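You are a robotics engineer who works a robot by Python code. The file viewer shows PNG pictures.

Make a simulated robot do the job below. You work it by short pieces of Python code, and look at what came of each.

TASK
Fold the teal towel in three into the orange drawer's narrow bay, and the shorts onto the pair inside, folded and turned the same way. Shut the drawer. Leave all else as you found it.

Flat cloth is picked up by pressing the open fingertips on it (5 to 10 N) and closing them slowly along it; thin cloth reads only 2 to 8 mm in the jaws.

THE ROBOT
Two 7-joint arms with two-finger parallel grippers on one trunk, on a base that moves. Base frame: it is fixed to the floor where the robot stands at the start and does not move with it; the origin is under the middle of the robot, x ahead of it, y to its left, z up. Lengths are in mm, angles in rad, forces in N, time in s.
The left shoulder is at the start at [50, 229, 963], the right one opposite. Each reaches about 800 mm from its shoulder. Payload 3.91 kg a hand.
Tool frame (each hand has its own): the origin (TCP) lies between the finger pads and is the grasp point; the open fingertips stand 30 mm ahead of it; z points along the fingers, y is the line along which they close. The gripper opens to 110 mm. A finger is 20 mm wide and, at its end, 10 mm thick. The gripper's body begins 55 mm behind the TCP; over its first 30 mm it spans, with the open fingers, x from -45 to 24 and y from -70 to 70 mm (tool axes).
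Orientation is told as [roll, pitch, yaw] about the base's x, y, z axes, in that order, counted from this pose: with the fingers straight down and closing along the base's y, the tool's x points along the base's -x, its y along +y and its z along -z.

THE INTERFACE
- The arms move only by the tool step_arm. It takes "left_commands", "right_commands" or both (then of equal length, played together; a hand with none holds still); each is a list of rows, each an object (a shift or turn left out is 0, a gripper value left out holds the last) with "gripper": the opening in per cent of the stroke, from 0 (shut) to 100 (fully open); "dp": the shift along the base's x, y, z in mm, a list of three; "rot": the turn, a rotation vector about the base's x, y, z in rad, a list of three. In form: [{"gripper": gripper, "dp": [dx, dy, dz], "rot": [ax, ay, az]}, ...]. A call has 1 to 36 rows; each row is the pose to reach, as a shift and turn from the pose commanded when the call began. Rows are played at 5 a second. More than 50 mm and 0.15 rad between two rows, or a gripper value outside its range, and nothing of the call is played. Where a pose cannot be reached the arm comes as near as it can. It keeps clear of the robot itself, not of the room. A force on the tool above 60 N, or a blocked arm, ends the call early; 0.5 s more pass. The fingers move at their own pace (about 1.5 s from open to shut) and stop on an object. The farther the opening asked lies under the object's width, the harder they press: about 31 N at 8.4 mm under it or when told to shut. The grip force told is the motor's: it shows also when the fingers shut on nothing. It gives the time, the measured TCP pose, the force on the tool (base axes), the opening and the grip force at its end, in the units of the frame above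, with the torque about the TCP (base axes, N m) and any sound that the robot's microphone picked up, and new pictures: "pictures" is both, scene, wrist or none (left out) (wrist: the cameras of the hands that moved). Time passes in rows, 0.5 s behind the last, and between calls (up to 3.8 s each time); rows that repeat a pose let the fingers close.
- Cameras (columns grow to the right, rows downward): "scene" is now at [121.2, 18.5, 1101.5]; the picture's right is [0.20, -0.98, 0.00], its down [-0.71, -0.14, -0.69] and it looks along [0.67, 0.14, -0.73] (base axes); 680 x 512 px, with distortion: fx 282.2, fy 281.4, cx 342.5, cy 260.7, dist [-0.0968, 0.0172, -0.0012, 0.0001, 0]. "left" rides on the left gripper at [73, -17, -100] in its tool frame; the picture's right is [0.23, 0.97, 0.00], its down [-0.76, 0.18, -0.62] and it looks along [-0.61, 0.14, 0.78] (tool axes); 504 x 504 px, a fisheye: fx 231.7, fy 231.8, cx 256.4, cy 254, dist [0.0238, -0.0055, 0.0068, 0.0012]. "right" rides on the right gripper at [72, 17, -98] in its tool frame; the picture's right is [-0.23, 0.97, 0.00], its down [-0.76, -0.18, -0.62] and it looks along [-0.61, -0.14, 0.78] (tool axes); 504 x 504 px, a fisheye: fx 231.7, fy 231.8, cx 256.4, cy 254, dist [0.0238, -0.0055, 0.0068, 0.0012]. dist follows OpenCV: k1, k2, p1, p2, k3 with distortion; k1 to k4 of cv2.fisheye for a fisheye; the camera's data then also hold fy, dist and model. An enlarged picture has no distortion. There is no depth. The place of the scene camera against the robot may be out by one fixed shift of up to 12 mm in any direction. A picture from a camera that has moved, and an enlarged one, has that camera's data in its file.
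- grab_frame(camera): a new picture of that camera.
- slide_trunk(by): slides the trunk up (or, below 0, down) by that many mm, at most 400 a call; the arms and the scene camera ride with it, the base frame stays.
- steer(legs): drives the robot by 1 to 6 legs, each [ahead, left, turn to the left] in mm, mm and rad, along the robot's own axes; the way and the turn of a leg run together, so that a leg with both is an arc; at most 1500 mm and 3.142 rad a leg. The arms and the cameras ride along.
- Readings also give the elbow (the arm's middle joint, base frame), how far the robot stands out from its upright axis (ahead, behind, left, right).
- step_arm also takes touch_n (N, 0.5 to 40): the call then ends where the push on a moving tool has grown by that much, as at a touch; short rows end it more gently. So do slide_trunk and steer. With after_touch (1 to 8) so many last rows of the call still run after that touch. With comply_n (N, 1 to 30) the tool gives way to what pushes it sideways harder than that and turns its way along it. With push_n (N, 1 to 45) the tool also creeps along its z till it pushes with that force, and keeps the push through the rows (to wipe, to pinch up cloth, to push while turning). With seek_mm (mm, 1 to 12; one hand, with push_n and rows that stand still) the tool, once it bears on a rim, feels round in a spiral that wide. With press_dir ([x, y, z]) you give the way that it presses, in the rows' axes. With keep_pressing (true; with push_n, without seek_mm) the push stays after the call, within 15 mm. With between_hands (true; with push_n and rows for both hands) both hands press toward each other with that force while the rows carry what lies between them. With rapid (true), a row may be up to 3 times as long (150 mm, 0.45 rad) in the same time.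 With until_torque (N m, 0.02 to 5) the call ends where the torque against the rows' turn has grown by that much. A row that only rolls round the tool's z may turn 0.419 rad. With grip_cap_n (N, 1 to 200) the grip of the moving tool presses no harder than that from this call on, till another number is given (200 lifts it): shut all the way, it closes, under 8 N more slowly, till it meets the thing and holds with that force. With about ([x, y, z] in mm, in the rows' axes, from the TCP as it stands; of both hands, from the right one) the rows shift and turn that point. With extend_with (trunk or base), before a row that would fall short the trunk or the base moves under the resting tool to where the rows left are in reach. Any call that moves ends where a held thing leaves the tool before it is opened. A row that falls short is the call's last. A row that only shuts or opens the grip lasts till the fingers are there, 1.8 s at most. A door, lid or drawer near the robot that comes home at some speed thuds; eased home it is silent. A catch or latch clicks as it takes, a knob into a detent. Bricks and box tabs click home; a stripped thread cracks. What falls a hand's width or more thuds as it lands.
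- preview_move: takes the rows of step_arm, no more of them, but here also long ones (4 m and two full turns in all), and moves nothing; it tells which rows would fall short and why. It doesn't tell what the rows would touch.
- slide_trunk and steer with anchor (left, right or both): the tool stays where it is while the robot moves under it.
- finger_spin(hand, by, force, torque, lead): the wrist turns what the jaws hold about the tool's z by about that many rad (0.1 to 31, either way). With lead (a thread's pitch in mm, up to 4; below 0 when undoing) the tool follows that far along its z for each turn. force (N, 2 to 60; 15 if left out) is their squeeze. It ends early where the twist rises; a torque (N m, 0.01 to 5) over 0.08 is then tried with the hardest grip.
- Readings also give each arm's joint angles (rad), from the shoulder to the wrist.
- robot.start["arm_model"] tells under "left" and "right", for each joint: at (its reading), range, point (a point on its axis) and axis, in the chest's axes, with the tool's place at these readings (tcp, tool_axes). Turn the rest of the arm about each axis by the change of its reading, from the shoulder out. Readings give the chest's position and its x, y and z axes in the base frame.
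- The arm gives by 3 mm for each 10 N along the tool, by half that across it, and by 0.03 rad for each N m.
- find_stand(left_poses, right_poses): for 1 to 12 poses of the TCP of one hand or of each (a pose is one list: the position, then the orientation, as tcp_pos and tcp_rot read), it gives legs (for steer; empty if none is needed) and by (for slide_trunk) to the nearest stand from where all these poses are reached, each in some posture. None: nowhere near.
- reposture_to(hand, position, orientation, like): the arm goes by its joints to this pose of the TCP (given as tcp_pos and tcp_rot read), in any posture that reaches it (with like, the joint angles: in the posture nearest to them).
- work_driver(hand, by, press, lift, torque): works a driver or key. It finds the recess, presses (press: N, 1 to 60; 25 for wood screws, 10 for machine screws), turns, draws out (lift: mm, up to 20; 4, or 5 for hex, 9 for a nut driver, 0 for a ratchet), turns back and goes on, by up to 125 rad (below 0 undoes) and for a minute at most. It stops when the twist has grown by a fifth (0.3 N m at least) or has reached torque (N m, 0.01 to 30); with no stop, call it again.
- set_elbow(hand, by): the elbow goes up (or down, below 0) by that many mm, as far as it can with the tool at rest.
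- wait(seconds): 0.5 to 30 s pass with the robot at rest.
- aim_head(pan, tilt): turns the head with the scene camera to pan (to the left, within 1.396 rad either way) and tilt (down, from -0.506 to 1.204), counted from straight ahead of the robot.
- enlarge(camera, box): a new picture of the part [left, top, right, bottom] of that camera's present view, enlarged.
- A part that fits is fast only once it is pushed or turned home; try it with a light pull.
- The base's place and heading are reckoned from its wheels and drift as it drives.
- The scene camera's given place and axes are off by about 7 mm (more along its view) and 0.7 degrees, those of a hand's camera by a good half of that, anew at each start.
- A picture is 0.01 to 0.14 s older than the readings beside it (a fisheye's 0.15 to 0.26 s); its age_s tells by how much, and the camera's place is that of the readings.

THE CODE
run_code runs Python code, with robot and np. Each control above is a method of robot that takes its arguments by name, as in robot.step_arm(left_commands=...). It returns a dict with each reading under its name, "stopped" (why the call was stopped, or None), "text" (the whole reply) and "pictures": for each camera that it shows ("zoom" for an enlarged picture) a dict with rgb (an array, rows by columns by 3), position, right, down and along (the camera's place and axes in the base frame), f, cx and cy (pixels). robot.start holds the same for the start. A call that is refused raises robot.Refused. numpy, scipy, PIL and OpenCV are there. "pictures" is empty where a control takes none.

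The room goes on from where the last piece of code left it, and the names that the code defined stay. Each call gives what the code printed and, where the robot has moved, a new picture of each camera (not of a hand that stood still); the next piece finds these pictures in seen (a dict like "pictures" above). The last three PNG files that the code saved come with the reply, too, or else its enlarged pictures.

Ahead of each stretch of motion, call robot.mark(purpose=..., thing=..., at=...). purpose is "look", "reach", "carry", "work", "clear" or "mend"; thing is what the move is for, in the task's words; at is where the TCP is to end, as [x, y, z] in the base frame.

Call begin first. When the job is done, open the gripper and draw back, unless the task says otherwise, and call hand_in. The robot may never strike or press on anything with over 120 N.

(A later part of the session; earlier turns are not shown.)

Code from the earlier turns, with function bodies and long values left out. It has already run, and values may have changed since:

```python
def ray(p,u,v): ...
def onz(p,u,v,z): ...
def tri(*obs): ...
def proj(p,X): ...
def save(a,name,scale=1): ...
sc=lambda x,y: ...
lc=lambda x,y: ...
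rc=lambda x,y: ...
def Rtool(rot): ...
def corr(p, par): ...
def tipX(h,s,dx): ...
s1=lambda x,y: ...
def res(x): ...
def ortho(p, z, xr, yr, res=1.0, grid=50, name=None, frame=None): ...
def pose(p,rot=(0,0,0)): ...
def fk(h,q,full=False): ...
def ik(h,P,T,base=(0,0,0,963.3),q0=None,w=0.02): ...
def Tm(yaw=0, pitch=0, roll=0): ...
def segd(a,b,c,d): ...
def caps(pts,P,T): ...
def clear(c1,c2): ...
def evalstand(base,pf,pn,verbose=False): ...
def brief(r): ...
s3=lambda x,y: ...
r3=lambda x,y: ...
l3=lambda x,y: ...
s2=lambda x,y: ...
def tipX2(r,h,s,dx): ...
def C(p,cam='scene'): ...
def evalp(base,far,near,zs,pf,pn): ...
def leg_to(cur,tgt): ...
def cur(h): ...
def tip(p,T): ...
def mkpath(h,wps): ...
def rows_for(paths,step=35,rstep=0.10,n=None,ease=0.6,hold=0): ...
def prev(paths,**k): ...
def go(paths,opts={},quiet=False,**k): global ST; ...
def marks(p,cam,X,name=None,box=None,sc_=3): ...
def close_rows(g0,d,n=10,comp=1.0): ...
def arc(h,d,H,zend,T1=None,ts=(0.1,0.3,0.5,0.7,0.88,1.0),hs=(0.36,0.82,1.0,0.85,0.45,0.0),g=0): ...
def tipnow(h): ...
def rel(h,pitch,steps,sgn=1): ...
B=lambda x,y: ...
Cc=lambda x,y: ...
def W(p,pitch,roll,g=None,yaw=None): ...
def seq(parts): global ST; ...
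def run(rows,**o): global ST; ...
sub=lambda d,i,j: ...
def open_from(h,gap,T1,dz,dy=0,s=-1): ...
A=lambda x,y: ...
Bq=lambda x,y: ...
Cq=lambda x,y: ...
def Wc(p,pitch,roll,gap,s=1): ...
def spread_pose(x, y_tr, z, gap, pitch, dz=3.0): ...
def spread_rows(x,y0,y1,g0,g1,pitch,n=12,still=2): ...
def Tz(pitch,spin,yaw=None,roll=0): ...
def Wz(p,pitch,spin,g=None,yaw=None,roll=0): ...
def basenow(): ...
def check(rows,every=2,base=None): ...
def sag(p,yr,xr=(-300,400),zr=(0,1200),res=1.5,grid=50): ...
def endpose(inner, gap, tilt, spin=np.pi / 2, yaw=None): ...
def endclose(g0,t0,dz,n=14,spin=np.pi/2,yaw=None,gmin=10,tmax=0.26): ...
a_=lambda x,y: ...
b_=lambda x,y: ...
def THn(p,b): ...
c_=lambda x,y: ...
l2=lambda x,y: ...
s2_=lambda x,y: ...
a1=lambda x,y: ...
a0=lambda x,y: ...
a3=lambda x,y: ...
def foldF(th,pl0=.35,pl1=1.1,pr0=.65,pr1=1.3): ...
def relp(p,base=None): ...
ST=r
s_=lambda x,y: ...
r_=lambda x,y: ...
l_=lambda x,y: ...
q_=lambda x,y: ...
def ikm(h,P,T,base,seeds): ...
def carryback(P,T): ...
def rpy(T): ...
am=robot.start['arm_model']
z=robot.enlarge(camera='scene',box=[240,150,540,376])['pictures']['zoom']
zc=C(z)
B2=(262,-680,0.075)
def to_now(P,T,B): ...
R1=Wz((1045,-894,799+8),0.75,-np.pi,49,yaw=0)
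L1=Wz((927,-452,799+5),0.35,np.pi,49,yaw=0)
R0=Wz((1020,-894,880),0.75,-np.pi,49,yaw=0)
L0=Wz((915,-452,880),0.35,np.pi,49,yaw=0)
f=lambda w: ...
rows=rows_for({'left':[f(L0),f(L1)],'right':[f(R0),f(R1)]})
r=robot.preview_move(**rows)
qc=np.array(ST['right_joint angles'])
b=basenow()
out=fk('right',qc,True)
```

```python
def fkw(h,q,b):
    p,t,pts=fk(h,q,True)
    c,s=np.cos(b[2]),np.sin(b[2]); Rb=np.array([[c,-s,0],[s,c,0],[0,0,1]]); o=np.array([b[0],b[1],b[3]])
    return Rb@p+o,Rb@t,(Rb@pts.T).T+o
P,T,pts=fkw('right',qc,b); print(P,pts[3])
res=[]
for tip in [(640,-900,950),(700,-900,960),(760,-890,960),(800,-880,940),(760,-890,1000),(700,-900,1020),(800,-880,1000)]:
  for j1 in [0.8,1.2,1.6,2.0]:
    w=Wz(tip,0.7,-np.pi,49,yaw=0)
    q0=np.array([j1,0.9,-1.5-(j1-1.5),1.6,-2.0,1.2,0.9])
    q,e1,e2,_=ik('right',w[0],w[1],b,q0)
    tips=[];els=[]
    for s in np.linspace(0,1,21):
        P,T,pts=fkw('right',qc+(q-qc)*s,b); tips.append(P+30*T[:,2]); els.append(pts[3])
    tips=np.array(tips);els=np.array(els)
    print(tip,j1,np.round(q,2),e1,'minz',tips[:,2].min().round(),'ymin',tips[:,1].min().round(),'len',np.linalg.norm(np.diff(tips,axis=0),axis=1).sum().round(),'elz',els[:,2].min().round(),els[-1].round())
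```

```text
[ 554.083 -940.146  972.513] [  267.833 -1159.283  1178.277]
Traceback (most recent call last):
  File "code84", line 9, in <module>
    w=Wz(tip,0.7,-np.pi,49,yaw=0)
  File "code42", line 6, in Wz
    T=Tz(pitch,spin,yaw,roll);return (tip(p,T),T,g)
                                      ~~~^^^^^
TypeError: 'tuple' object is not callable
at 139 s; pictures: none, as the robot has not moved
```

```python
def tip(p,T): return np.array(p,float)-30*T[:,2]
print(Wz((1045,-894,807),0.75,-np.pi,49,yaw=0)[0], R1[0])
for tp_ in [(640,-900,950),(700,-900,960),(760,-890,960),(800,-880,940),(760,-890,1000),(700,-900,1020),(800,-880,1000)]:
  for j1 in [0.8,1.2,1.6,2.0]:
    w=Wz(tp_,0.7,-np.pi,49,yaw=0)
    q0=np.array([j1,0.9,-1.5-(j1-1.5),1.6,-2.0,1.2,0.9])
    q,e1,e2,_=ik('right',w[0],w[1],b,q0)
    tps=[];els=[]
    for s_ in np.linspace(0,1,21):
        P_,T_,pts=fkw('right',qc+(q-qc)*s_,b); tps.append(P_+30*T_[:,2]); els.append(pts[3])
    tps=np.array(tps);els=np.array(els)
    print(tp_,j1,np.round(q,2),e1,'minz',tps[:,2].min().round(),'ymin',tps[:,1].min().round(),'len',np.linalg.norm(np.diff(tps,axis=0),axis=1).sum().round(),'elz',els[:,2].min().round(),els[-1].round())
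```

```text
[1024.551 -894.     828.951] [1024.551 -894.     828.951]
(640, -900, 950) 0.8 [ 1.    1.   -0.83  2.02 -2.31  1.49  0.89] 0.0 minz 912.0 ymin -1076.0 len 357.0 elz 1011.0 [  322. -1122.  1020.]
(640, -900, 950) 1.2 [ 1.28  1.08 -1.18  2.02 -2.22  1.36  1.  ] 0.0 minz 912.0 ymin -1069.0 len 343.0 elz 1044.0 [  320. -1136.  1066.]
(640, -900, 950) 1.6 [ 1.61  1.11 -1.58  2.02 -2.15  1.23  1.1 ] 0.0 minz 907.0 ymin -1063.0 len 337.0 elz 1065.0 [  318. -1140.  1112.]
(640, -900, 950) 2.0 [ 1.95  1.08 -1.98  2.02 -2.09  1.09  1.19] 0.0 minz 899.0 ymin -1055.0 len 343.0 elz 1072.0 [  316. -1136.  1157.]
(700, -900, 960) 0.8 [ 1.12  0.87 -0.88  1.76 -2.31  1.44  0.77] 0.0 minz 903.0 ymin -1105.0 len 443.0 elz 1002.0 [  355. -1095.  1024.]
(700, -900, 960) 1.2 [ 1.34  0.96 -1.2   1.76 -2.2   1.31  0.88] 0.0 minz 902.0 ymin -1094.0 len 423.0 elz 1030.0 [  352. -1110.  1069.]
(700, -900, 960) 1.6 [ 1.63  0.99 -1.57  1.76 -2.09  1.17  0.97] 0.0 minz 894.0 ymin -1082.0 len 412.0 elz 1049.0 [  349. -1115.  1116.]
(700, -900, 960) 2.0 [ 1.92  0.95 -1.95  1.76 -2.    1.02  1.06] 0.0 minz 884.0 ymin -1070.0 len 418.0 elz 1057.0 [  346. -1110.  1164.]
(760, -890, 960) 0.8 [ 1.22  0.73 -0.94  1.47 -2.33  1.36  0.66] 0.0 minz 879.0 ymin -1136.0 len 556.0 elz 988.0 [  388. -1058.  1032.]
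(760, -890, 960) 1.2 [ 1.4   0.79 -1.23  1.47 -2.19  1.25  0.76] 0.0 minz 875.0 ymin -1121.0 len 532.0 elz 1011.0 [  386. -1072.  1072.]
(760, -890, 960) 1.6 [ 1.62  0.82 -1.58  1.47 -2.05  1.11  0.86] 0.0 minz 865.0 ymin -1105.0 len 517.0 elz 1027.0 [  384. -1078.  1117.]
(760, -890, 960) 2.0 [ 1.85  0.79 -1.92  1.47 -1.91  0.96  0.93] 0.0 minz 852.0 ymin -1088.0 len 523.0 elz 1035.0 [  382. -1072.  1162.]
(800, -880, 940) 0.8 [ 1.25  0.61 -0.99  1.25 -2.34  1.26  0.6 ] 0.0 minz 846.0 ymin -1159.0 len 647.0 elz 975.0 [  407. -1027.  1033.]
(800, -880, 940) 1.2 [ 1.4   0.67 -1.26  1.25 -2.19  1.16  0.69] 0.0 minz 839.0 ymin -1142.0 len 622.0 elz 993.0 [  407. -1040.  1068.]
(800, -880, 940) 1.6 [ 1.58  0.69 -1.58  1.25 -2.03  1.03  0.78] 0.0 minz 827.0 ymin -1123.0 len 607.0 elz 1007.0 [  407. -1045.  1108.]
(800, -880, 940) 2.0 [ 1.76  0.67 -1.9   1.25 -1.87  0.89  0.85] 0.0 minz 811.0 ymin -1105.0 len 612.0 elz 1014.0 [  407. -1040.  1148.]
(760, -890, 1000) 0.8 [ 1.3   0.71 -0.93  1.45 -2.29  1.43  0.64] 0.0 minz 900.0 ymin -1137.0 len 560.0 elz 994.0 [  395. -1054.  1051.]
(760, -890, 1000) 1.2 [ 1.47  0.78 -1.21  1.45 -2.14  1.32  0.73] 0.0 minz 895.0 ymin -1122.0 len 536.0 elz 1015.0 [  390. -1069.  1089.]
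(760, -890, 1000) 1.6 [ 1.69  0.81 -1.55  1.45 -1.99  1.18  0.81] 0.0 minz 886.0 ymin -1105.0 len 521.0 elz 1031.0 [  384. -1076.  1132.]
(760, -890, 1000) 2.0 [ 1.91  0.79 -1.89  1.45 -1.84  1.02  0.87] 0.0 minz 871.0 ymin -1088.0 len 526.0 elz 1038.0 [  379. -1071.  1177.]
(700, -900, 1020) 0.8 [ 1.25  0.85 -0.86  1.73 -2.23  1.56  0.73] 0.0 minz 934.0 ymin -1107.0 len 452.0 elz 1011.0 [  369. -1088.  1050.]
(700, -900, 1020) 1.2 [ 1.46  0.93 -1.16  1.73 -2.11  1.43  0.82] 0.0 minz 932.0 ymin -1095.0 len 430.0 elz 1036.0 [  360. -1104.  1091.]
(700, -900, 1020) 1.6 [ 1.73  0.97 -1.53  1.73 -1.99  1.28  0.9 ] 0.0 minz 925.0 ymin -1082.0 len 418.0 elz 1054.0 [  351. -1112.  1137.]
(700, -900, 1020) 2.0 [ 2.02  0.94 -1.9   1.73 -1.87  1.12  0.96] 0.0 minz 913.0 ymin -1069.0 len 423.0 elz 1062.0 [  342. -1108.  1185.]
(800, -880, 1000) 0.8 [ 1.37  0.6  -0.97  1.23 -2.3   1.36  0.56] 0.0 minz 876.0 ymin -1160.0 len 652.0 elz 984.0 [  416. -1022.  1062.]
(800, -880, 1000) 1.2 [ 1.51  0.65 -1.24  1.23 -2.13  1.26  0.64] 0.0 minz 869.0 ymin -1143.0 len 627.0 elz 1001.0 [  412. -1036.  1095.]
(800, -880, 1000) 1.6 [ 1.68  0.68 -1.54  1.23 -1.96  1.13  0.71] 0.0 minz 858.0 ymin -1124.0 len 612.0 elz 1013.0 [  407. -1042.  1133.]
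(800, -880, 1000) 2.0 [ 1.85  0.66 -1.85  1.23 -1.79  1.    0.76] 0.0 minz 842.0 ymin -1105.0 len 615.0 elz 1020.0 [  403. -1038.  1171.]
at 139 s; pictures: none, as the robot has not moved
```

```python
w=Wz((700,-895,965),0.7,-np.pi,49,yaw=0)
q,e1,e2,_=ik('right',w[0],w[1],b,np.array([1.6,0.99,-1.57,1.76,-2.09,1.17,0.97]))
print(w[0],rpy(w[1]),q)
robot.mark(purpose='reach',thing='shorts',at=[float(v) for v in w[0]])
r=robot.reposture_to(hand='right',position=[float(v) for v in w[0]],orientation=[float(v) for v in rpy(w[1])],like=[float(v) for v in q])
ST=r; brief(r); print(r['text'][:300]); print(r['right_joint angles'])
```

```text
[ 680.673 -895.     987.945] [2.220446049250313e-16, 0.7000000000000002, 3.141592653589793] [ 1.627  0.973 -1.557  1.762 -2.091  1.192  0.975]
stopped: None
  t 143.9
  left_tcp_pos [453.5, -326.9, 973.7]
  left_tcp_rot [0.002, 0.295, -3.126]
  left_contact_force [0.0, 0.2, -0.3]
  left_finger_gap 56.2
  left_grip_force 0.0
  left_joint angles [1.702, 1.297, -1.536, 2.173, -1.662, 1.478, 0.808]
  left_elbow [176.0, -129.0, 1120.1]
  right_tcp_pos [680.9, -895.7, 987.9]
  right_tcp_rot [-0.003, 0.695, 3.14]
  right_contact_force [0.2, -0.4, -0.2]
  right_finger_gap 53.8
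  right_grip_force 0.3
  right_joint angles [1.585, 0.97, -1.501, 1.756, -2.098, 1.213, 0.956]
  right_elbow [352.0, -1113.0, 1110.0]
  robot x, y, heading [66.2, -661.6, 0.089]
  chest position [69.9, -662.1, 1105.4]
t: 143.9
left_tcp_pos: [453.5, -326.9, 973.7]
left_tcp_rot: [0.002, 0.295, -3.126]
left_contact_force: [0.0, 0.2, -0.3]
left_ft_torque: [-0.03, 0.01, 0.0]
left_finger_gap: 56.2
left_grip_force: 0.0
left_joint angles: [1.702, 1.297, -1.536, 2.173, -1.662, 1.478, 0.808]
left_elbow: [176.0, -129.0, 112
[1.585, 0.97, -1.501, 1.756, -2.098, 1.213, 0.956]
at 144 s; pictures: scene, right
```

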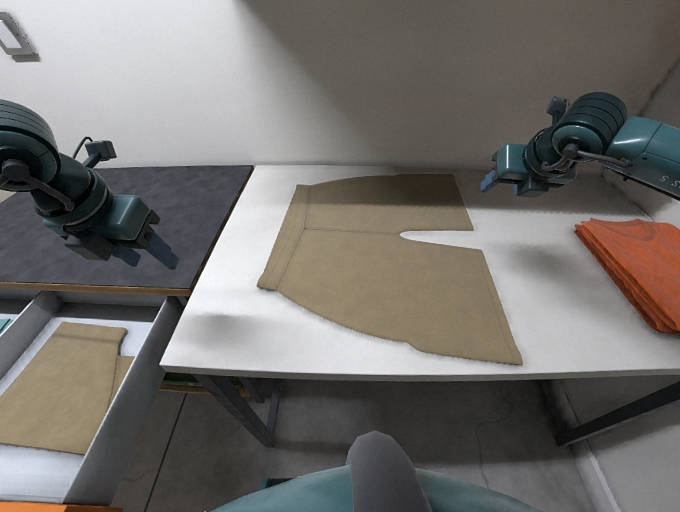

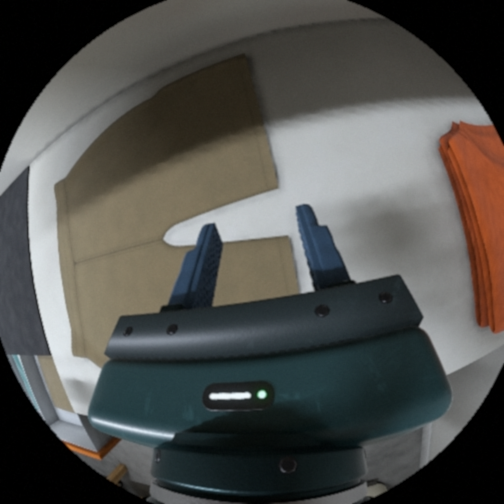

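```python
cb=ST['robot x, y, heading']
lg=leg_to(cb,(258,-678,0.072)); print(lg)
robot.mark(purpose='reach',thing='shorts',at=[870,-920,988])
r=robot.steer(legs=[[float(v) for v in lg]]); ST=r; brief(r)
z=robot.enlarge(camera='scene',box=[180,170,580,470])['pictures']['zoom']
o=ortho(C(z),802,(380,1130),(-1000,-350),0.6,grid=50,name='o.png')
```

```text
[189.8623912121377, -31.770502874863602, -0.017]
stopped: None
  t 145.7
  left_tcp_pos [648.1, -348.3, 973.6]
  left_tcp_rot [0.002, 0.295, -3.14]
  left_contact_force [0.1, 0.0, -0.6]
  left_finger_gap 56.2
  left_grip_force 0.0
  left_joint angles [1.702, 1.297, -1.536, 2.173, -1.662, 1.478, 0.808]
  left_elbow [372.8, -145.9, 1120.0]
  right_tcp_pos [867.4, -919.3, 987.9]
  right_tcp_rot [-0.003, 0.698, 3.126]
  right_contact_force [0.3, -0.4, -0.1]
  right_finger_gap 53.8
  right_grip_force 0.0
  right_joint angles [1.585, 0.97, -1.501, 1.759, -2.103, 1.211, 0.96]
  right_elbow [535.9, -1131.8, 1109.1]
  robot x, y, heading [252.5, -679.1, 0.079]
  chest position [259.7, -677.9, 1105.4]
at 146 s; pictures: scene, right, left, o.png
```

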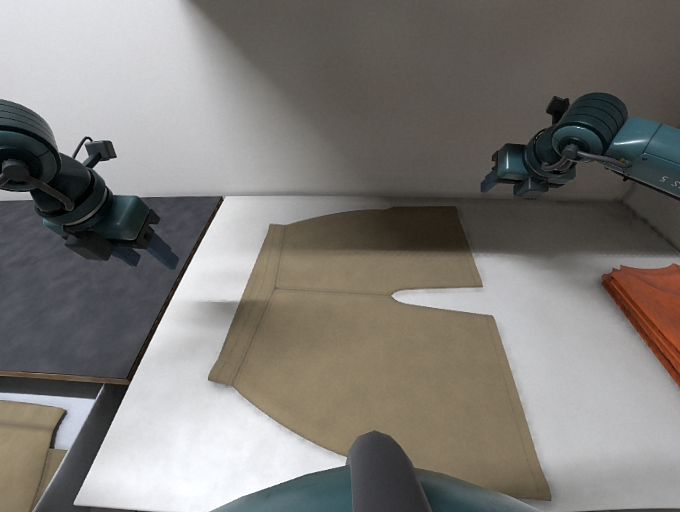

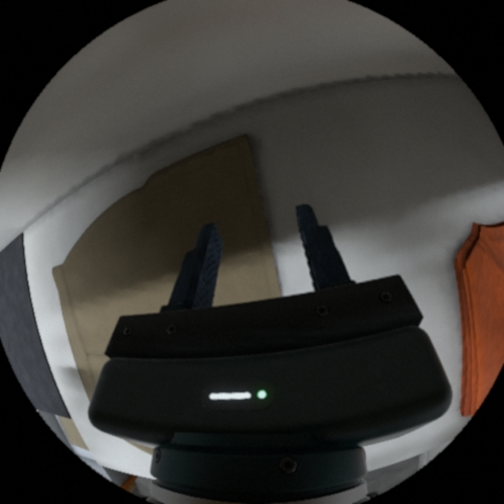

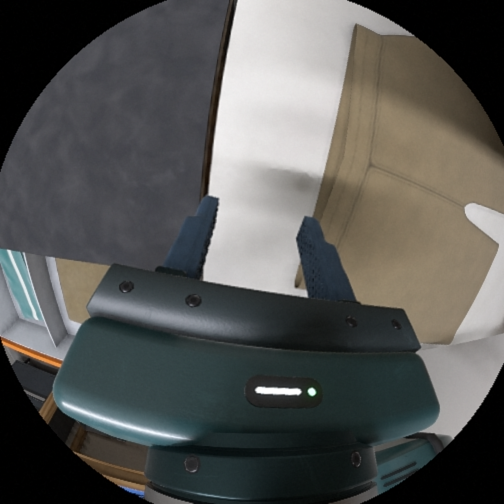

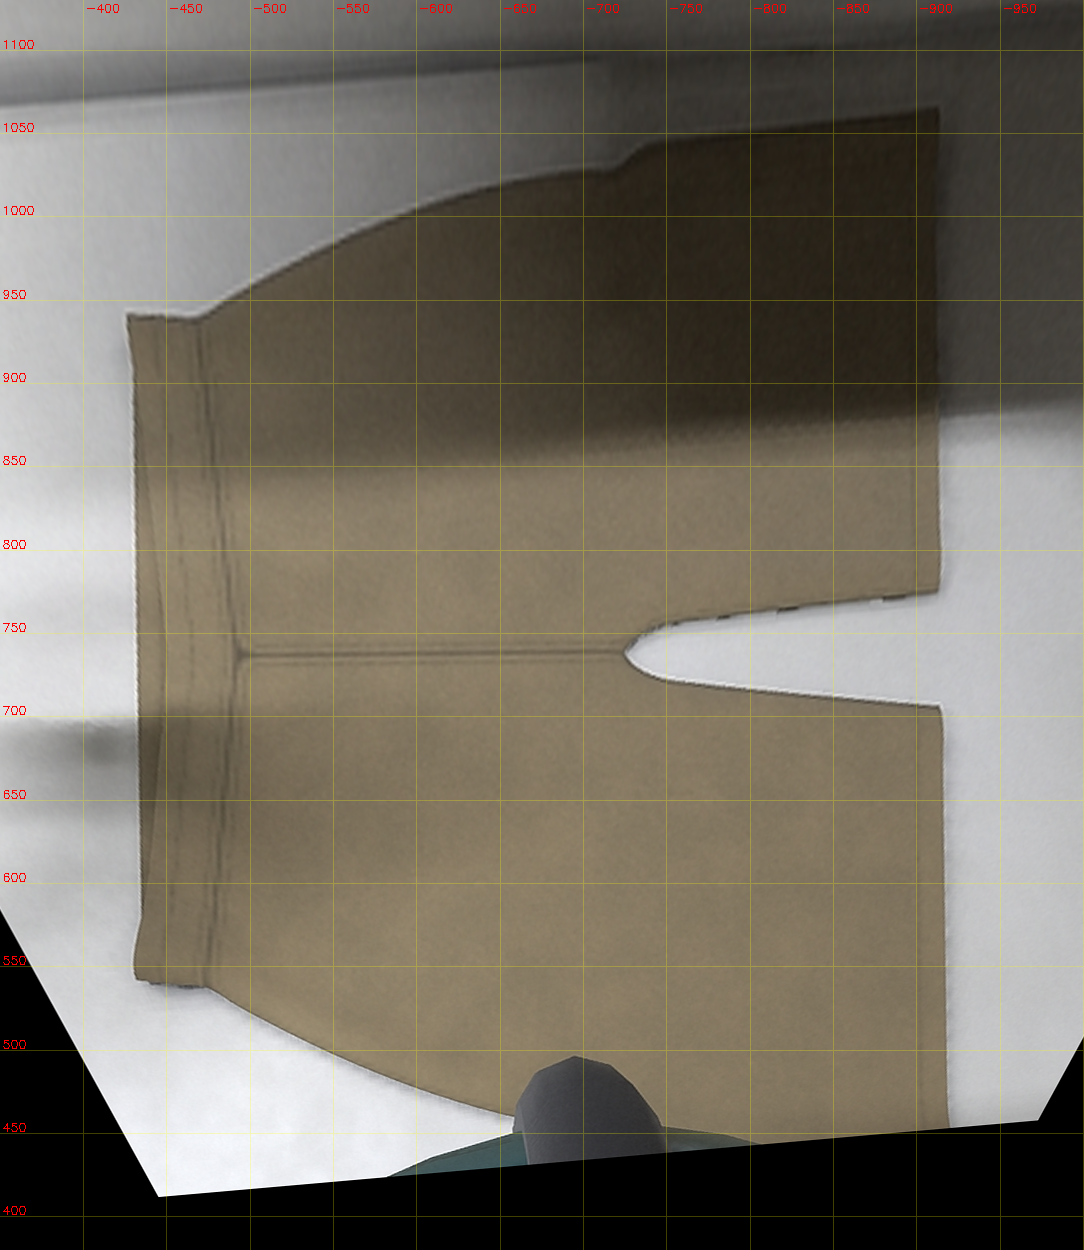

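```python
for rl in (0.04,):
    T_=Tz(0.75,-np.pi,0,rl); print(np.round(T_,3))
robot.mark(purpose='reach',thing='shorts',at=[1024,-891,829])
R0=Wz((1030,-891,850),0.75,-np.pi,49,yaw=0,roll=0.04)
Rm=Wz((985,-900,915),0.73,-np.pi,49,yaw=0,roll=0.02)
L0=Wz((912,-451,850),0.35,np.pi,49,yaw=0,roll=-0.04)
Lm=Wz((830,-425,915),0.33,np.pi,49,yaw=0,roll=-0.02)
rows=rows_for({'left':[Lm,L0],'right':[Rm,R0]},n=11)
print(robot.preview_move(**rows)['text']); check(rows,2)
```

```text
[[ 0.732  0.     0.682]
 [-0.027 -0.999  0.029]
 [ 0.681 -0.04  -0.731]]
every row is in reach
0  l [ 663. -356.  973.] e=0.0 el=[ 389. -151. 1121.] r [ 876. -918.  987.] e=0.0 el=[  541. -1128.  1109.] clear 338
2  l [ 711. -379.  969.] e=0.0 el=[ 436. -171. 1124.] r [ 903. -912.  979.] e=0.0 el=[  556. -1113.  1105.] clear 338
4  l [ 770. -405.  958.] e=0.0 el=[ 486. -204. 1121.] r [ 937. -906.  959.] e=0.0 el=[  574. -1091.  1097.] clear 338
6  l [ 829. -427.  940.] e=0.0 el=[ 526. -243. 1114.] r [ 970. -900.  933.] e=0.0 el=[  591. -1066.  1084.] clear 338
8  l [ 875. -442.  906.] e=0.0 el=[ 554. -280. 1097.] r [ 995. -895.  899.] e=0.0 el=[  603. -1041.  1068.] clear 338
10  l [ 902. -450.  878.] e=0.0 el=[ 569. -308. 1082.] r [1010. -892.  872.] e=0.0 el=[  610. -1022.  1054.] clear 338
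at 146 s; pictures: scene
```

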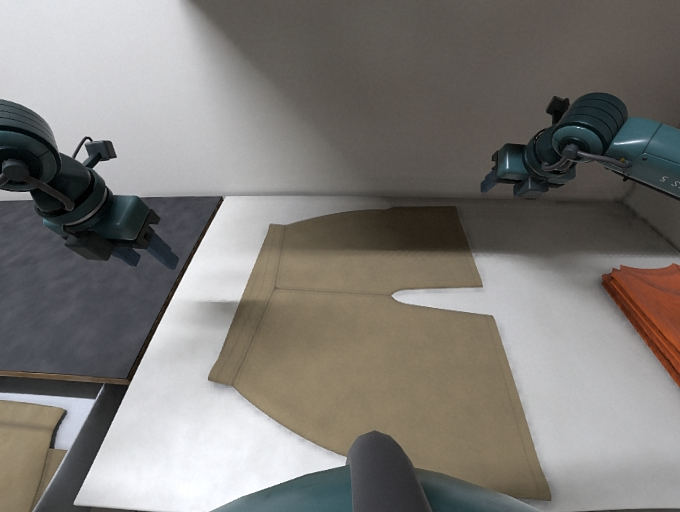

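```python
r=run(rows,pictures='both')
pr=r['pictures']['right']; pl=r['pictures']['left']
```

```text
11 rows
stopped: None
  t 148.5
  left_tcp_pos [902.0, -450.2, 878.1]
  left_tcp_rot [0.044, 0.348, -3.126]
  left_contact_force [0.0, 0.2, -0.3]
  left_finger_gap 53.0
  left_grip_force 0.0
  left_joint angles [1.484, 0.452, -1.58, 1.059, -1.77, 1.175, 0.579]
  left_elbow [570.1, -308.0, 1081.1]
  right_tcp_pos [1009.7, -891.5, 871.6]
  right_tcp_rot [-0.049, 0.749, 3.109]
  right_contact_force [0.1, -0.1, 0.0]
  right_finger_gap 53.8
  right_grip_force 0.1
  right_joint angles [1.377, 0.524, -1.52, 0.942, -2.117, 0.787, 0.717]
  right_elbow [610.0, -1020.0, 1054.0]
  robot x, y, heading [259.6, -678.3, 0.075]
  chest position [260.1, -678.0, 1106.4]
  > left joints allow a turn about the tool's z of: [3.491, -2.443]
  > right joints allow a turn about the tool's z of: [2.443, -3.84]
at 148 s; pictures: scene, right, left
```

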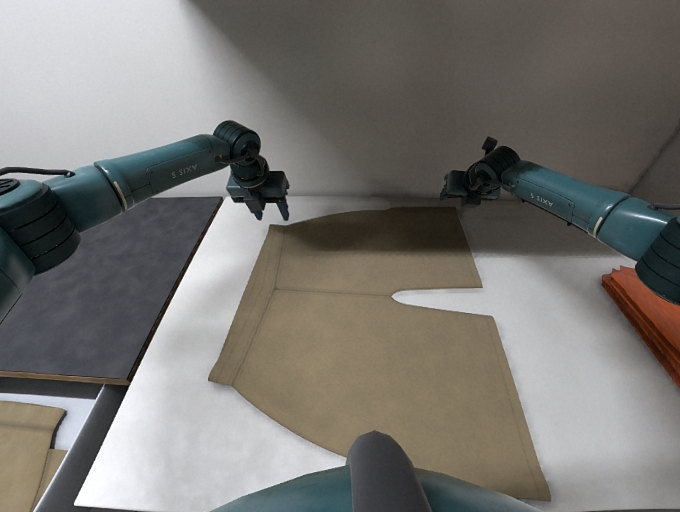

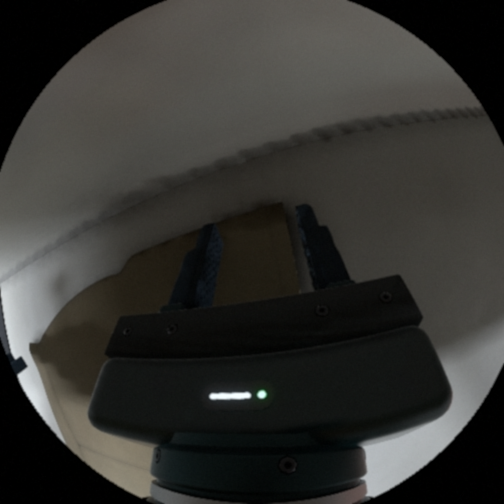

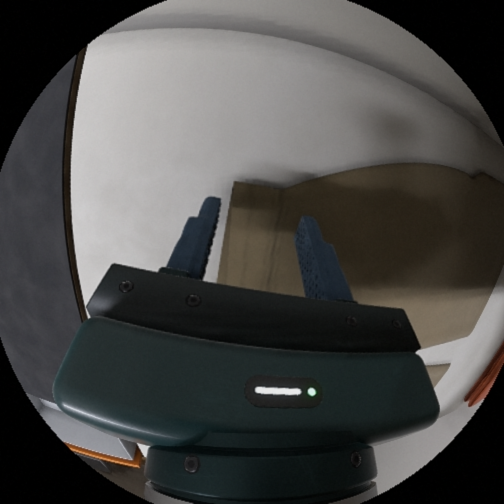

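```python
zr=robot.enlarge(camera='right',box=[180,160,340,320])['pictures']['zoom']
zl=robot.enlarge(camera='left',box=[180,140,340,300])['pictures']['zoom']
def gam(p,g=0.55,k=1.0):
    q=dict(p); q['rgb']=(255*np.clip(k*p['rgb']/255.,0,1)**g).astype(np.uint8); return q
o=ortho(gam(C(zr,'right'),0.5,2),802,(980,1100),(-960,-830),0.2,grid=10,name='or.png')
o=ortho(gam(C(zl,'left'),0.7),804,(860,980),(-520,-390),0.2,grid=10,name='ol.png')
save(gam(zl,0.7)['rgb'],'zl.png',1)
```

```text
at 148 s; pictures: or.png, ol.png, zl.png
```

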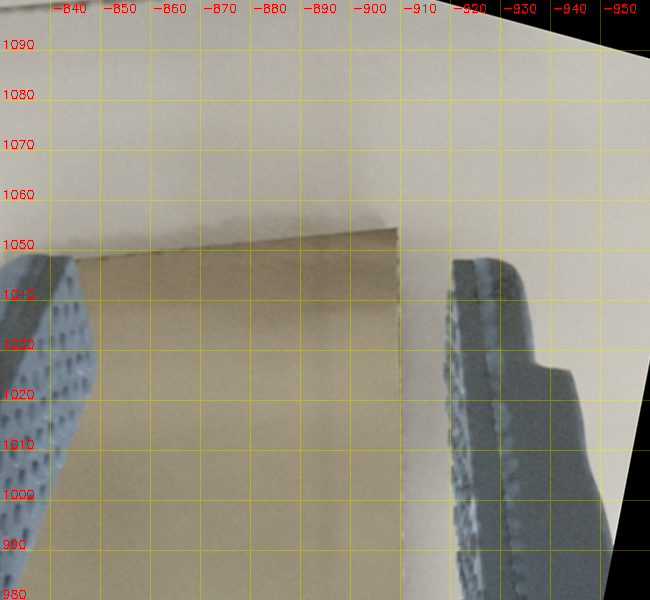

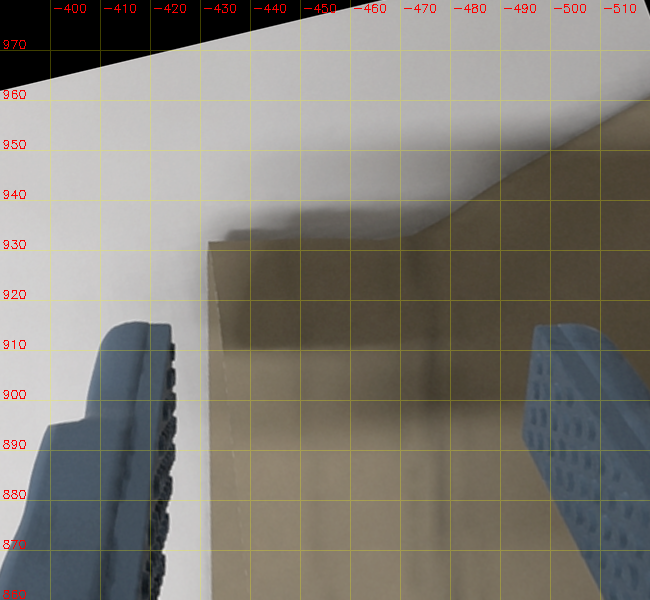

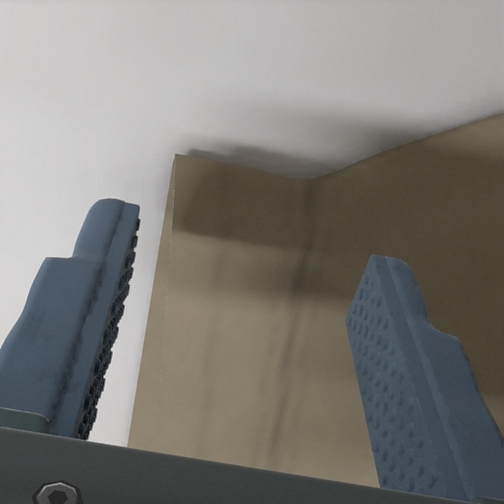

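```python
print(close_rows(54,np.array([0,1,0.]),10))
R1=Wz((1040,-886.5,799+6.8+6),0.75,-np.pi,49,yaw=0,roll=0.04)
L1=Wz((920,-454,799+3.4+7),0.35,np.pi,49,yaw=0,roll=-0.04)
robot.mark(purpose='reach',thing='shorts',at=[float(v) for v in R1[0]])
r=go({'left':[L1],'right':[R1]},{},n=5)
robot.mark(purpose='work',thing='shorts',at=[float(v) for v in R1[0]-[0,0,5]])
hold=[{'dp':[0,0,0]} for _ in range(5)]
r=run({'left_commands':hold,'right_commands':hold},push_n=7,press_dir=[0,0,-1],pictures='both')
print(tipnow('left'),tipnow('right'))
```

```text
[{'gripper': 44.2, 'dp': [0.0, 2.7, 0.0]}, {'gripper': 39.3, 'dp': [0.0, 5.4, 0.0]}, {'gripper': 34.4, 'dp': [0.0, 8.1, 0.0]}, {'gripper': 29.5, 'dp': [0.0, 10.8, 0.0]}, {'gripper': 24.5, 'dp': [0.0, 13.5, 0.0]}, {'gripper': 19.6, 'dp': [0.0, 16.2, 0.0]}, {'gripper': 14.7, 'dp': [0.0, 18.9, 0.0]}, {'gripper': 9.8, 'dp': [0.0, 21.6, 0.0]}, {'gripper': 4.9, 'dp': [0.0, 24.3, 0.0]}, {'gripper': 0.0, 'dp': [0.0, 25.0, 0.0]}, {'gripper': 0.0, 'dp': [0.0, 25.0, 0.0]}, {'gripper': 0.0, 'dp': [0.0, 25.0, 0.0]}]
5 rows
stopped: None
  t 149.8
  left_tcp_pos [909.7, -452.7, 838.0]
  left_tcp_rot [0.044, 0.348, -3.126]
  left_contact_force [0.1, 0.4, 0.4]
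  left_finger_gap 53.0
  left_grip_force 0.0
  left_joint angles [1.417, 0.401, -1.59, 0.965, -1.787, 1.103, 0.548]
  left_elbow [573.9, -322.2, 1061.0]
  right_tcp_pos [1019.5, -887.4, 834.0]
  right_tcp_rot [-0.061, 0.747, 3.1]
  right_contact_force [0.3, -0.2, 0.1]
  right_finger_gap 53.8
  right_grip_force 0.1
  right_joint angles [1.316, 0.442, -1.513, 0.784, -2.094, 0.698, 0.656]
  right_elbow [614.9, -996.0, 1035.2]
  robot x, y, heading [259.6, -678.3, 0.075]
  chest position [260.1, -678.0, 1106.4]
  > left joints allow a turn about the tool's z of: [3.491, -2.443]
  > right joints allow a turn about the tool's z of: [2.793, -3.665]
5 rows
stopped: None
  t 151.0
  left_tcp_pos [909.6, -452.7, 837.3]
  left_tcp_rot [0.046, 0.354, -3.126]
  left_contact_force [0.1, 0.8, 7.1]
  left_finger_gap 53.0
  left_grip_force 0.1
  left_joint angles [1.412, 0.4, -1.59, 0.958, -1.789, 1.094, 0.545]
  left_elbow [573.9, -323.0, 1060.1]
  right_tcp_pos [1019.0, -887.5, 830.1]
  right_tcp_rot [-0.054, 0.758, 3.102]
  right_contact_force [-3.8, -0.3, 7.6]
  right_finger_gap 53.8
  right_grip_force 0.1
  right_joint angles [1.307, 0.435, -1.518, 0.775, -2.114, 0.682, 0.672]
  right_elbow [614.3, -994.0, 1031.8]
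  robot x, y, heading [259.6, -678.3, 0.073]
  chest position [258.4, -677.8, 1106.5]
  > left_mean force: [0.13, 0.52, 5.02]
  > right_mean force: [-1.53, -0.4, 4.02]
  > left joints allow a turn about the tool's z of: [3.491, -2.443]
  > right joints allow a turn about the tool's z of: [2.793, -3.665]
[ 920.009 -453.917  809.19 ] [1039.642 -886.697  808.345]
at 151 s; pictures: scene, right, left
```

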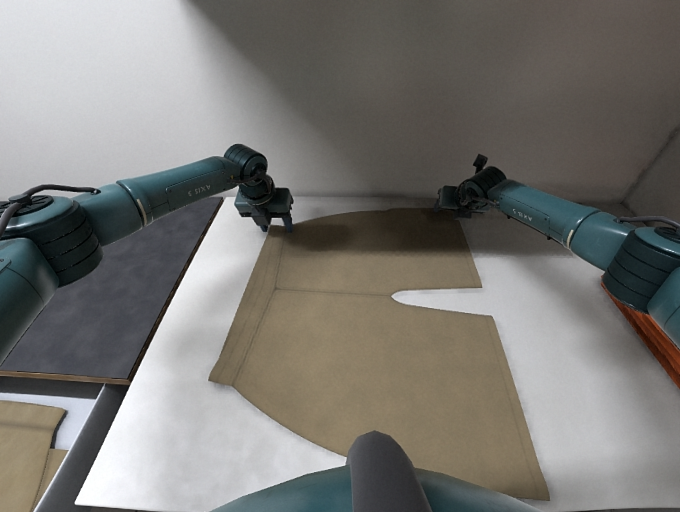

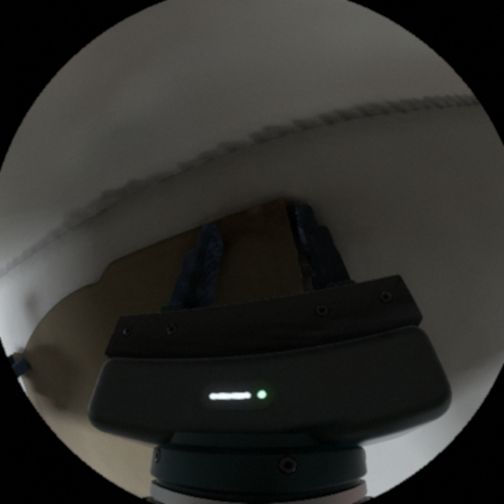

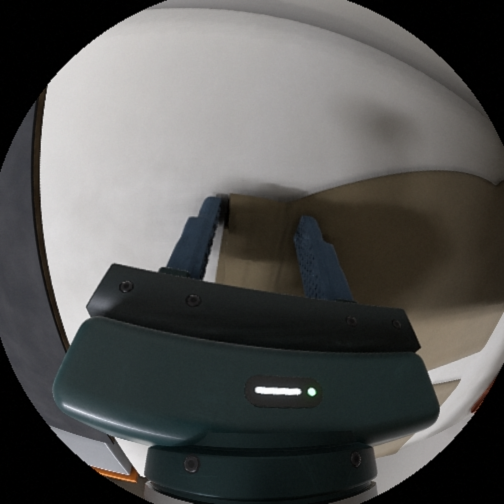

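```python
zr=robot.enlarge(camera='right',box=[190,170,330,310])['pictures']['zoom']
zl=robot.enlarge(camera='left',box=[190,160,330,300])['pictures']['zoom']
zs=robot.enlarge(camera='scene',box=[235,195,315,255])['pictures']['zoom']
save(gam(zr,0.5,2)['rgb'],'zr.png',1.5); save(gam(zl,0.7)['rgb'],'zl.png',1.5); save(gam(zs,0.7)['rgb'],'zs.png',1.5)
```

```text
at 151 s; pictures: zr.png, zl.png, zs.png
```

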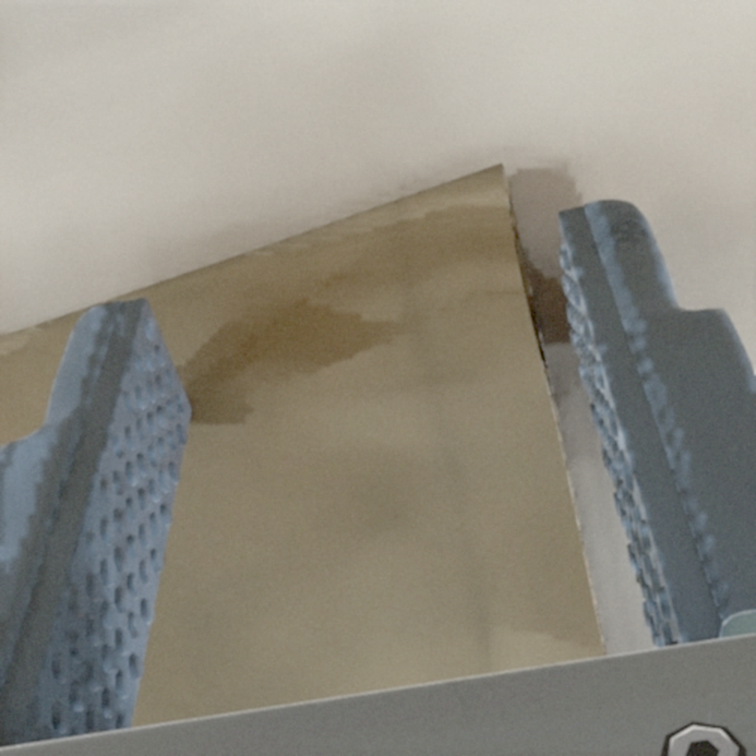

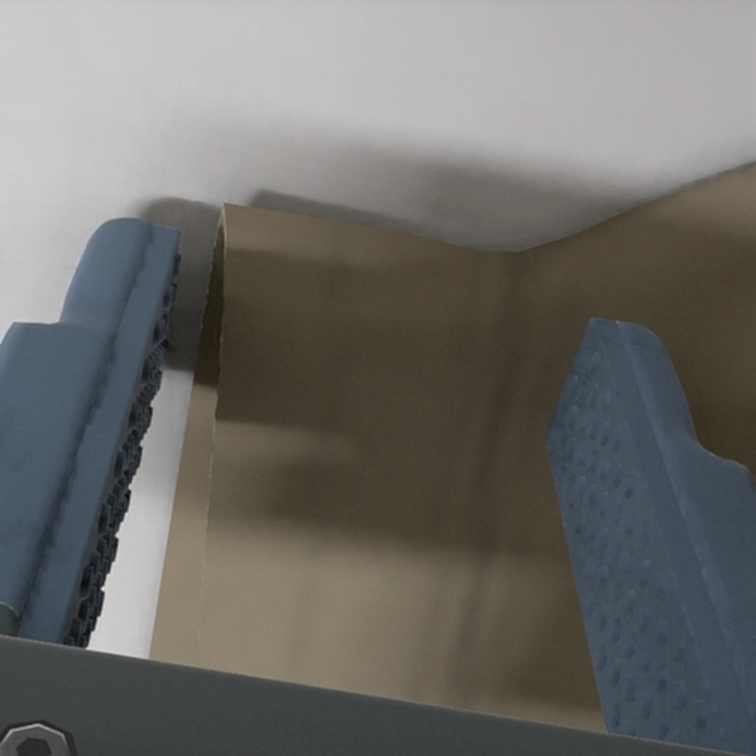

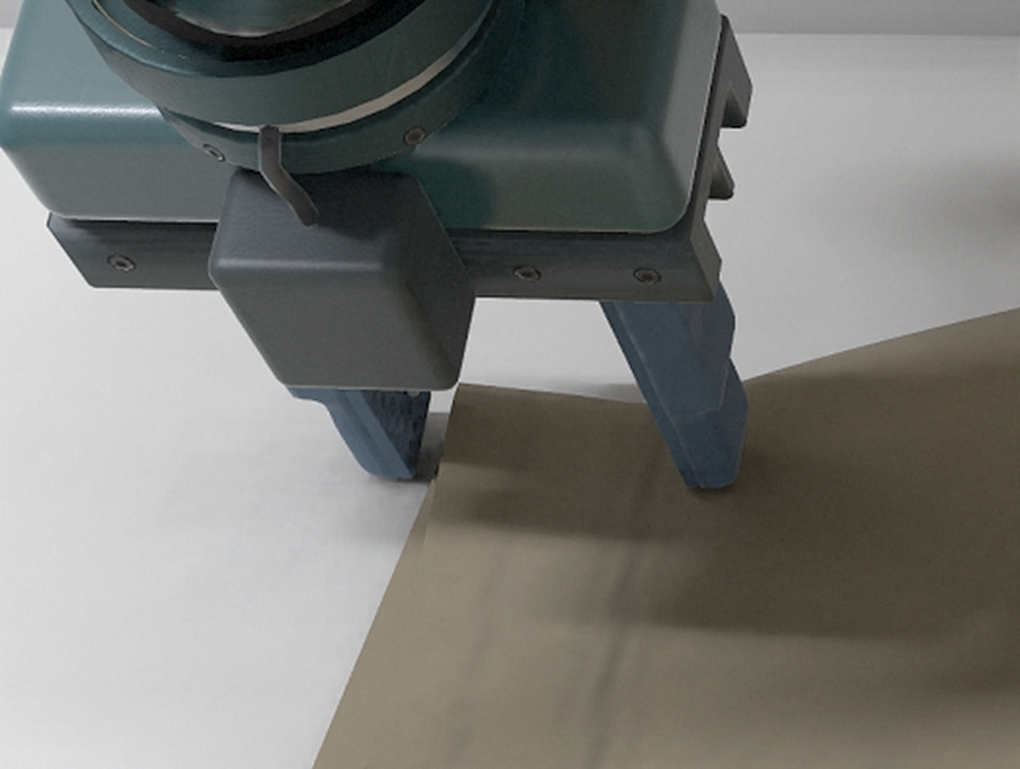

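```python
robot.mark(purpose='work',thing='shorts',at=[1019,-862,830])
rl_=close_rows(53,np.array([0,-1,0.]),11)[:-1]; rr_=close_rows(54,np.array([0,1,0.]),11)[:-1]
r=run({'left_commands':rl_,'right_commands':rr_},push_n=6,press_dir=[0,0,-1],pictures='both')
print(tipnow('left'),tipnow('right'))
zr=robot.enlarge(camera='right',box=[190,170,330,310])['pictures']['zoom']
zl=robot.enlarge(camera='left',box=[190,160,330,300])['pictures']['zoom']
zs=robot.enlarge(camera='scene',box=[235,195,315,255])['pictures']['zoom']
save(gam(zr,0.5,2)['rgb'],'zr.png',1.5); save(gam(zl,0.7)['rgb'],'zl.png',1.5); save(gam(zs,0.7)['rgb'],'zs.png',1.5)
```

```text
12 rows
stopped: None
  t 154.1
  left_tcp_pos [909.6, -476.1, 837.9]
  left_tcp_rot [0.044, 0.354, -3.126]
  left_contact_force [-0.5, 1.4, 5.4]
  left_finger_gap 4.9
  left_grip_force 21.0
  left_joint angles [1.417, 0.358, -1.595, 0.96, -1.806, 1.103, 0.593]
  left_elbow [579.0, -334.9, 1059.9]
  right_tcp_pos [1019.5, -863.9, 830.6]
  right_tcp_rot [-0.063, 0.759, 3.101]
  right_contact_force [0.2, -1.7, 5.5]
  right_finger_gap 3.6
  right_grip_force 31.0
  right_joint angles [1.311, 0.394, -1.522, 0.77, -2.142, 0.695, 0.714]
  right_elbow [618.0, -982.1, 1032.0]
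  robot x, y, heading [259.6, -678.3, 0.075]
  chest position [258.9, -677.9, 1106.4]
  > left joints allow a turn about the tool's z of: [3.491, -2.443]
  > right joints allow a turn about the tool's z of: [2.443, -3.84]
[ 920.009 -477.257  809.787] [1040.165 -862.849  808.877]
at 154 s; pictures: scene, right, left, zr.png, zl.png, zs.png
```

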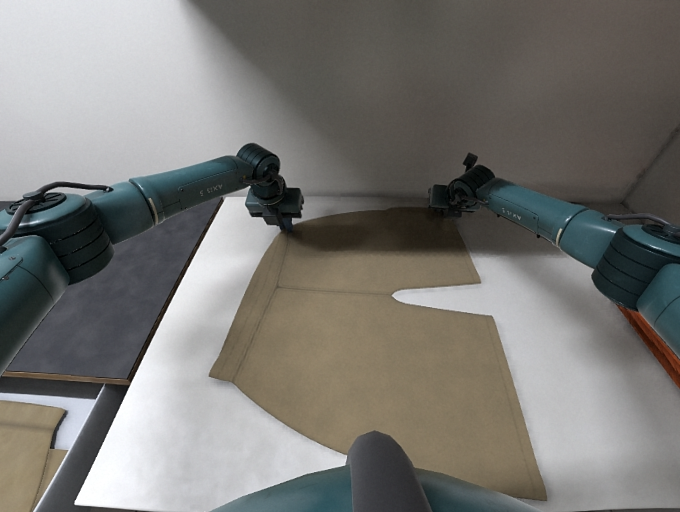

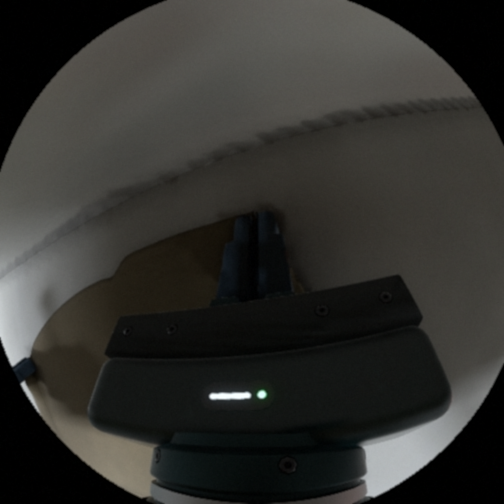

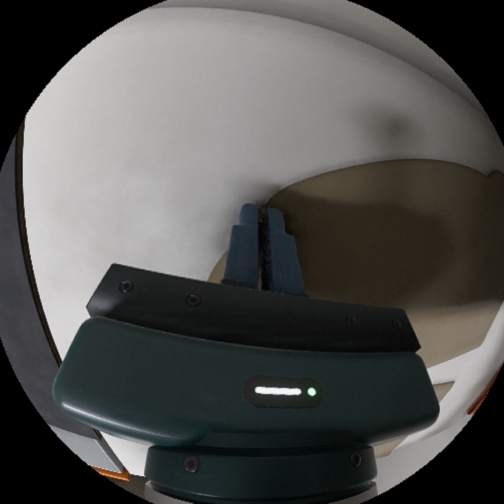

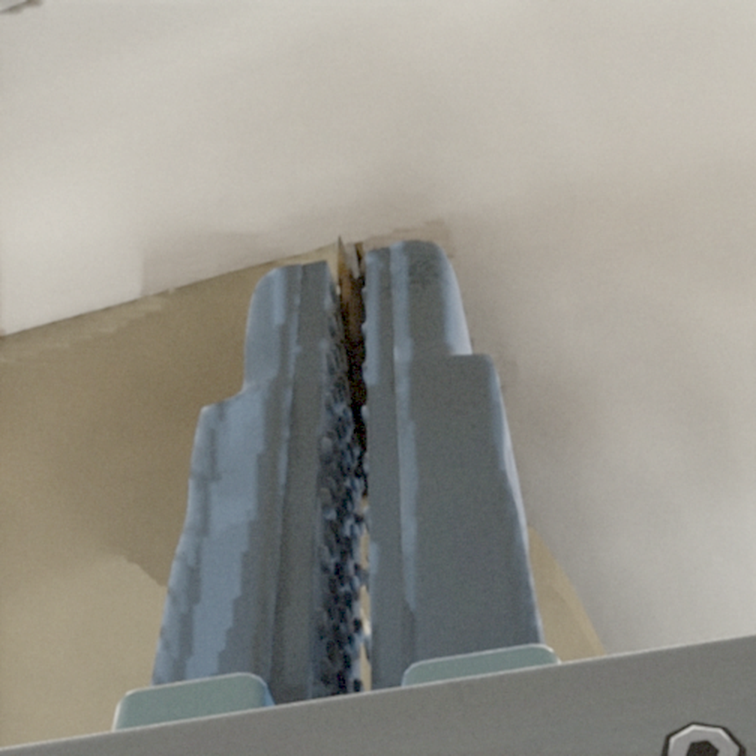

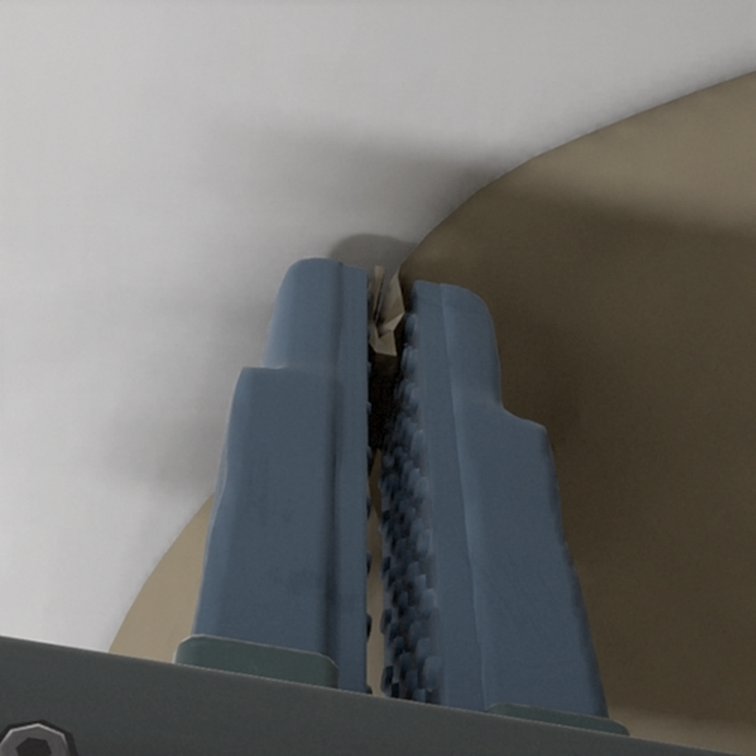

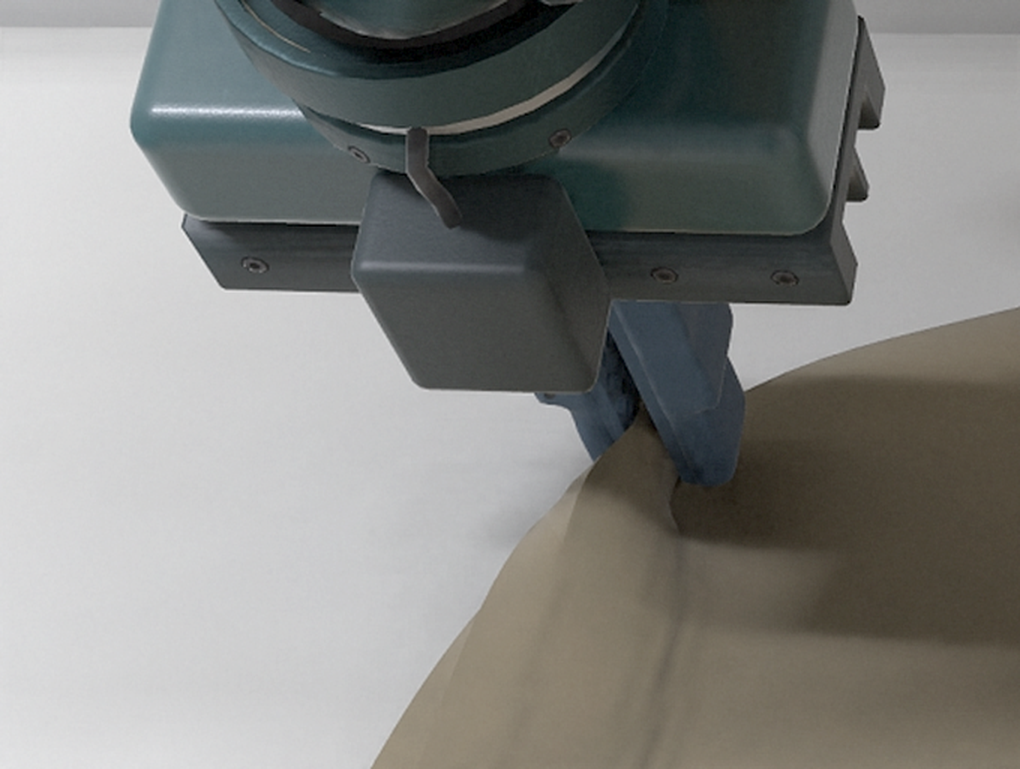

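```python
p=robot.grab_frame(camera='scene')['pictures']['scene']
o=ortho(C(p),802,(380,1130),(-1000,-350),0.7,grid=50,name='o.png')
```

```text
at 154 s; pictures: o.png
```

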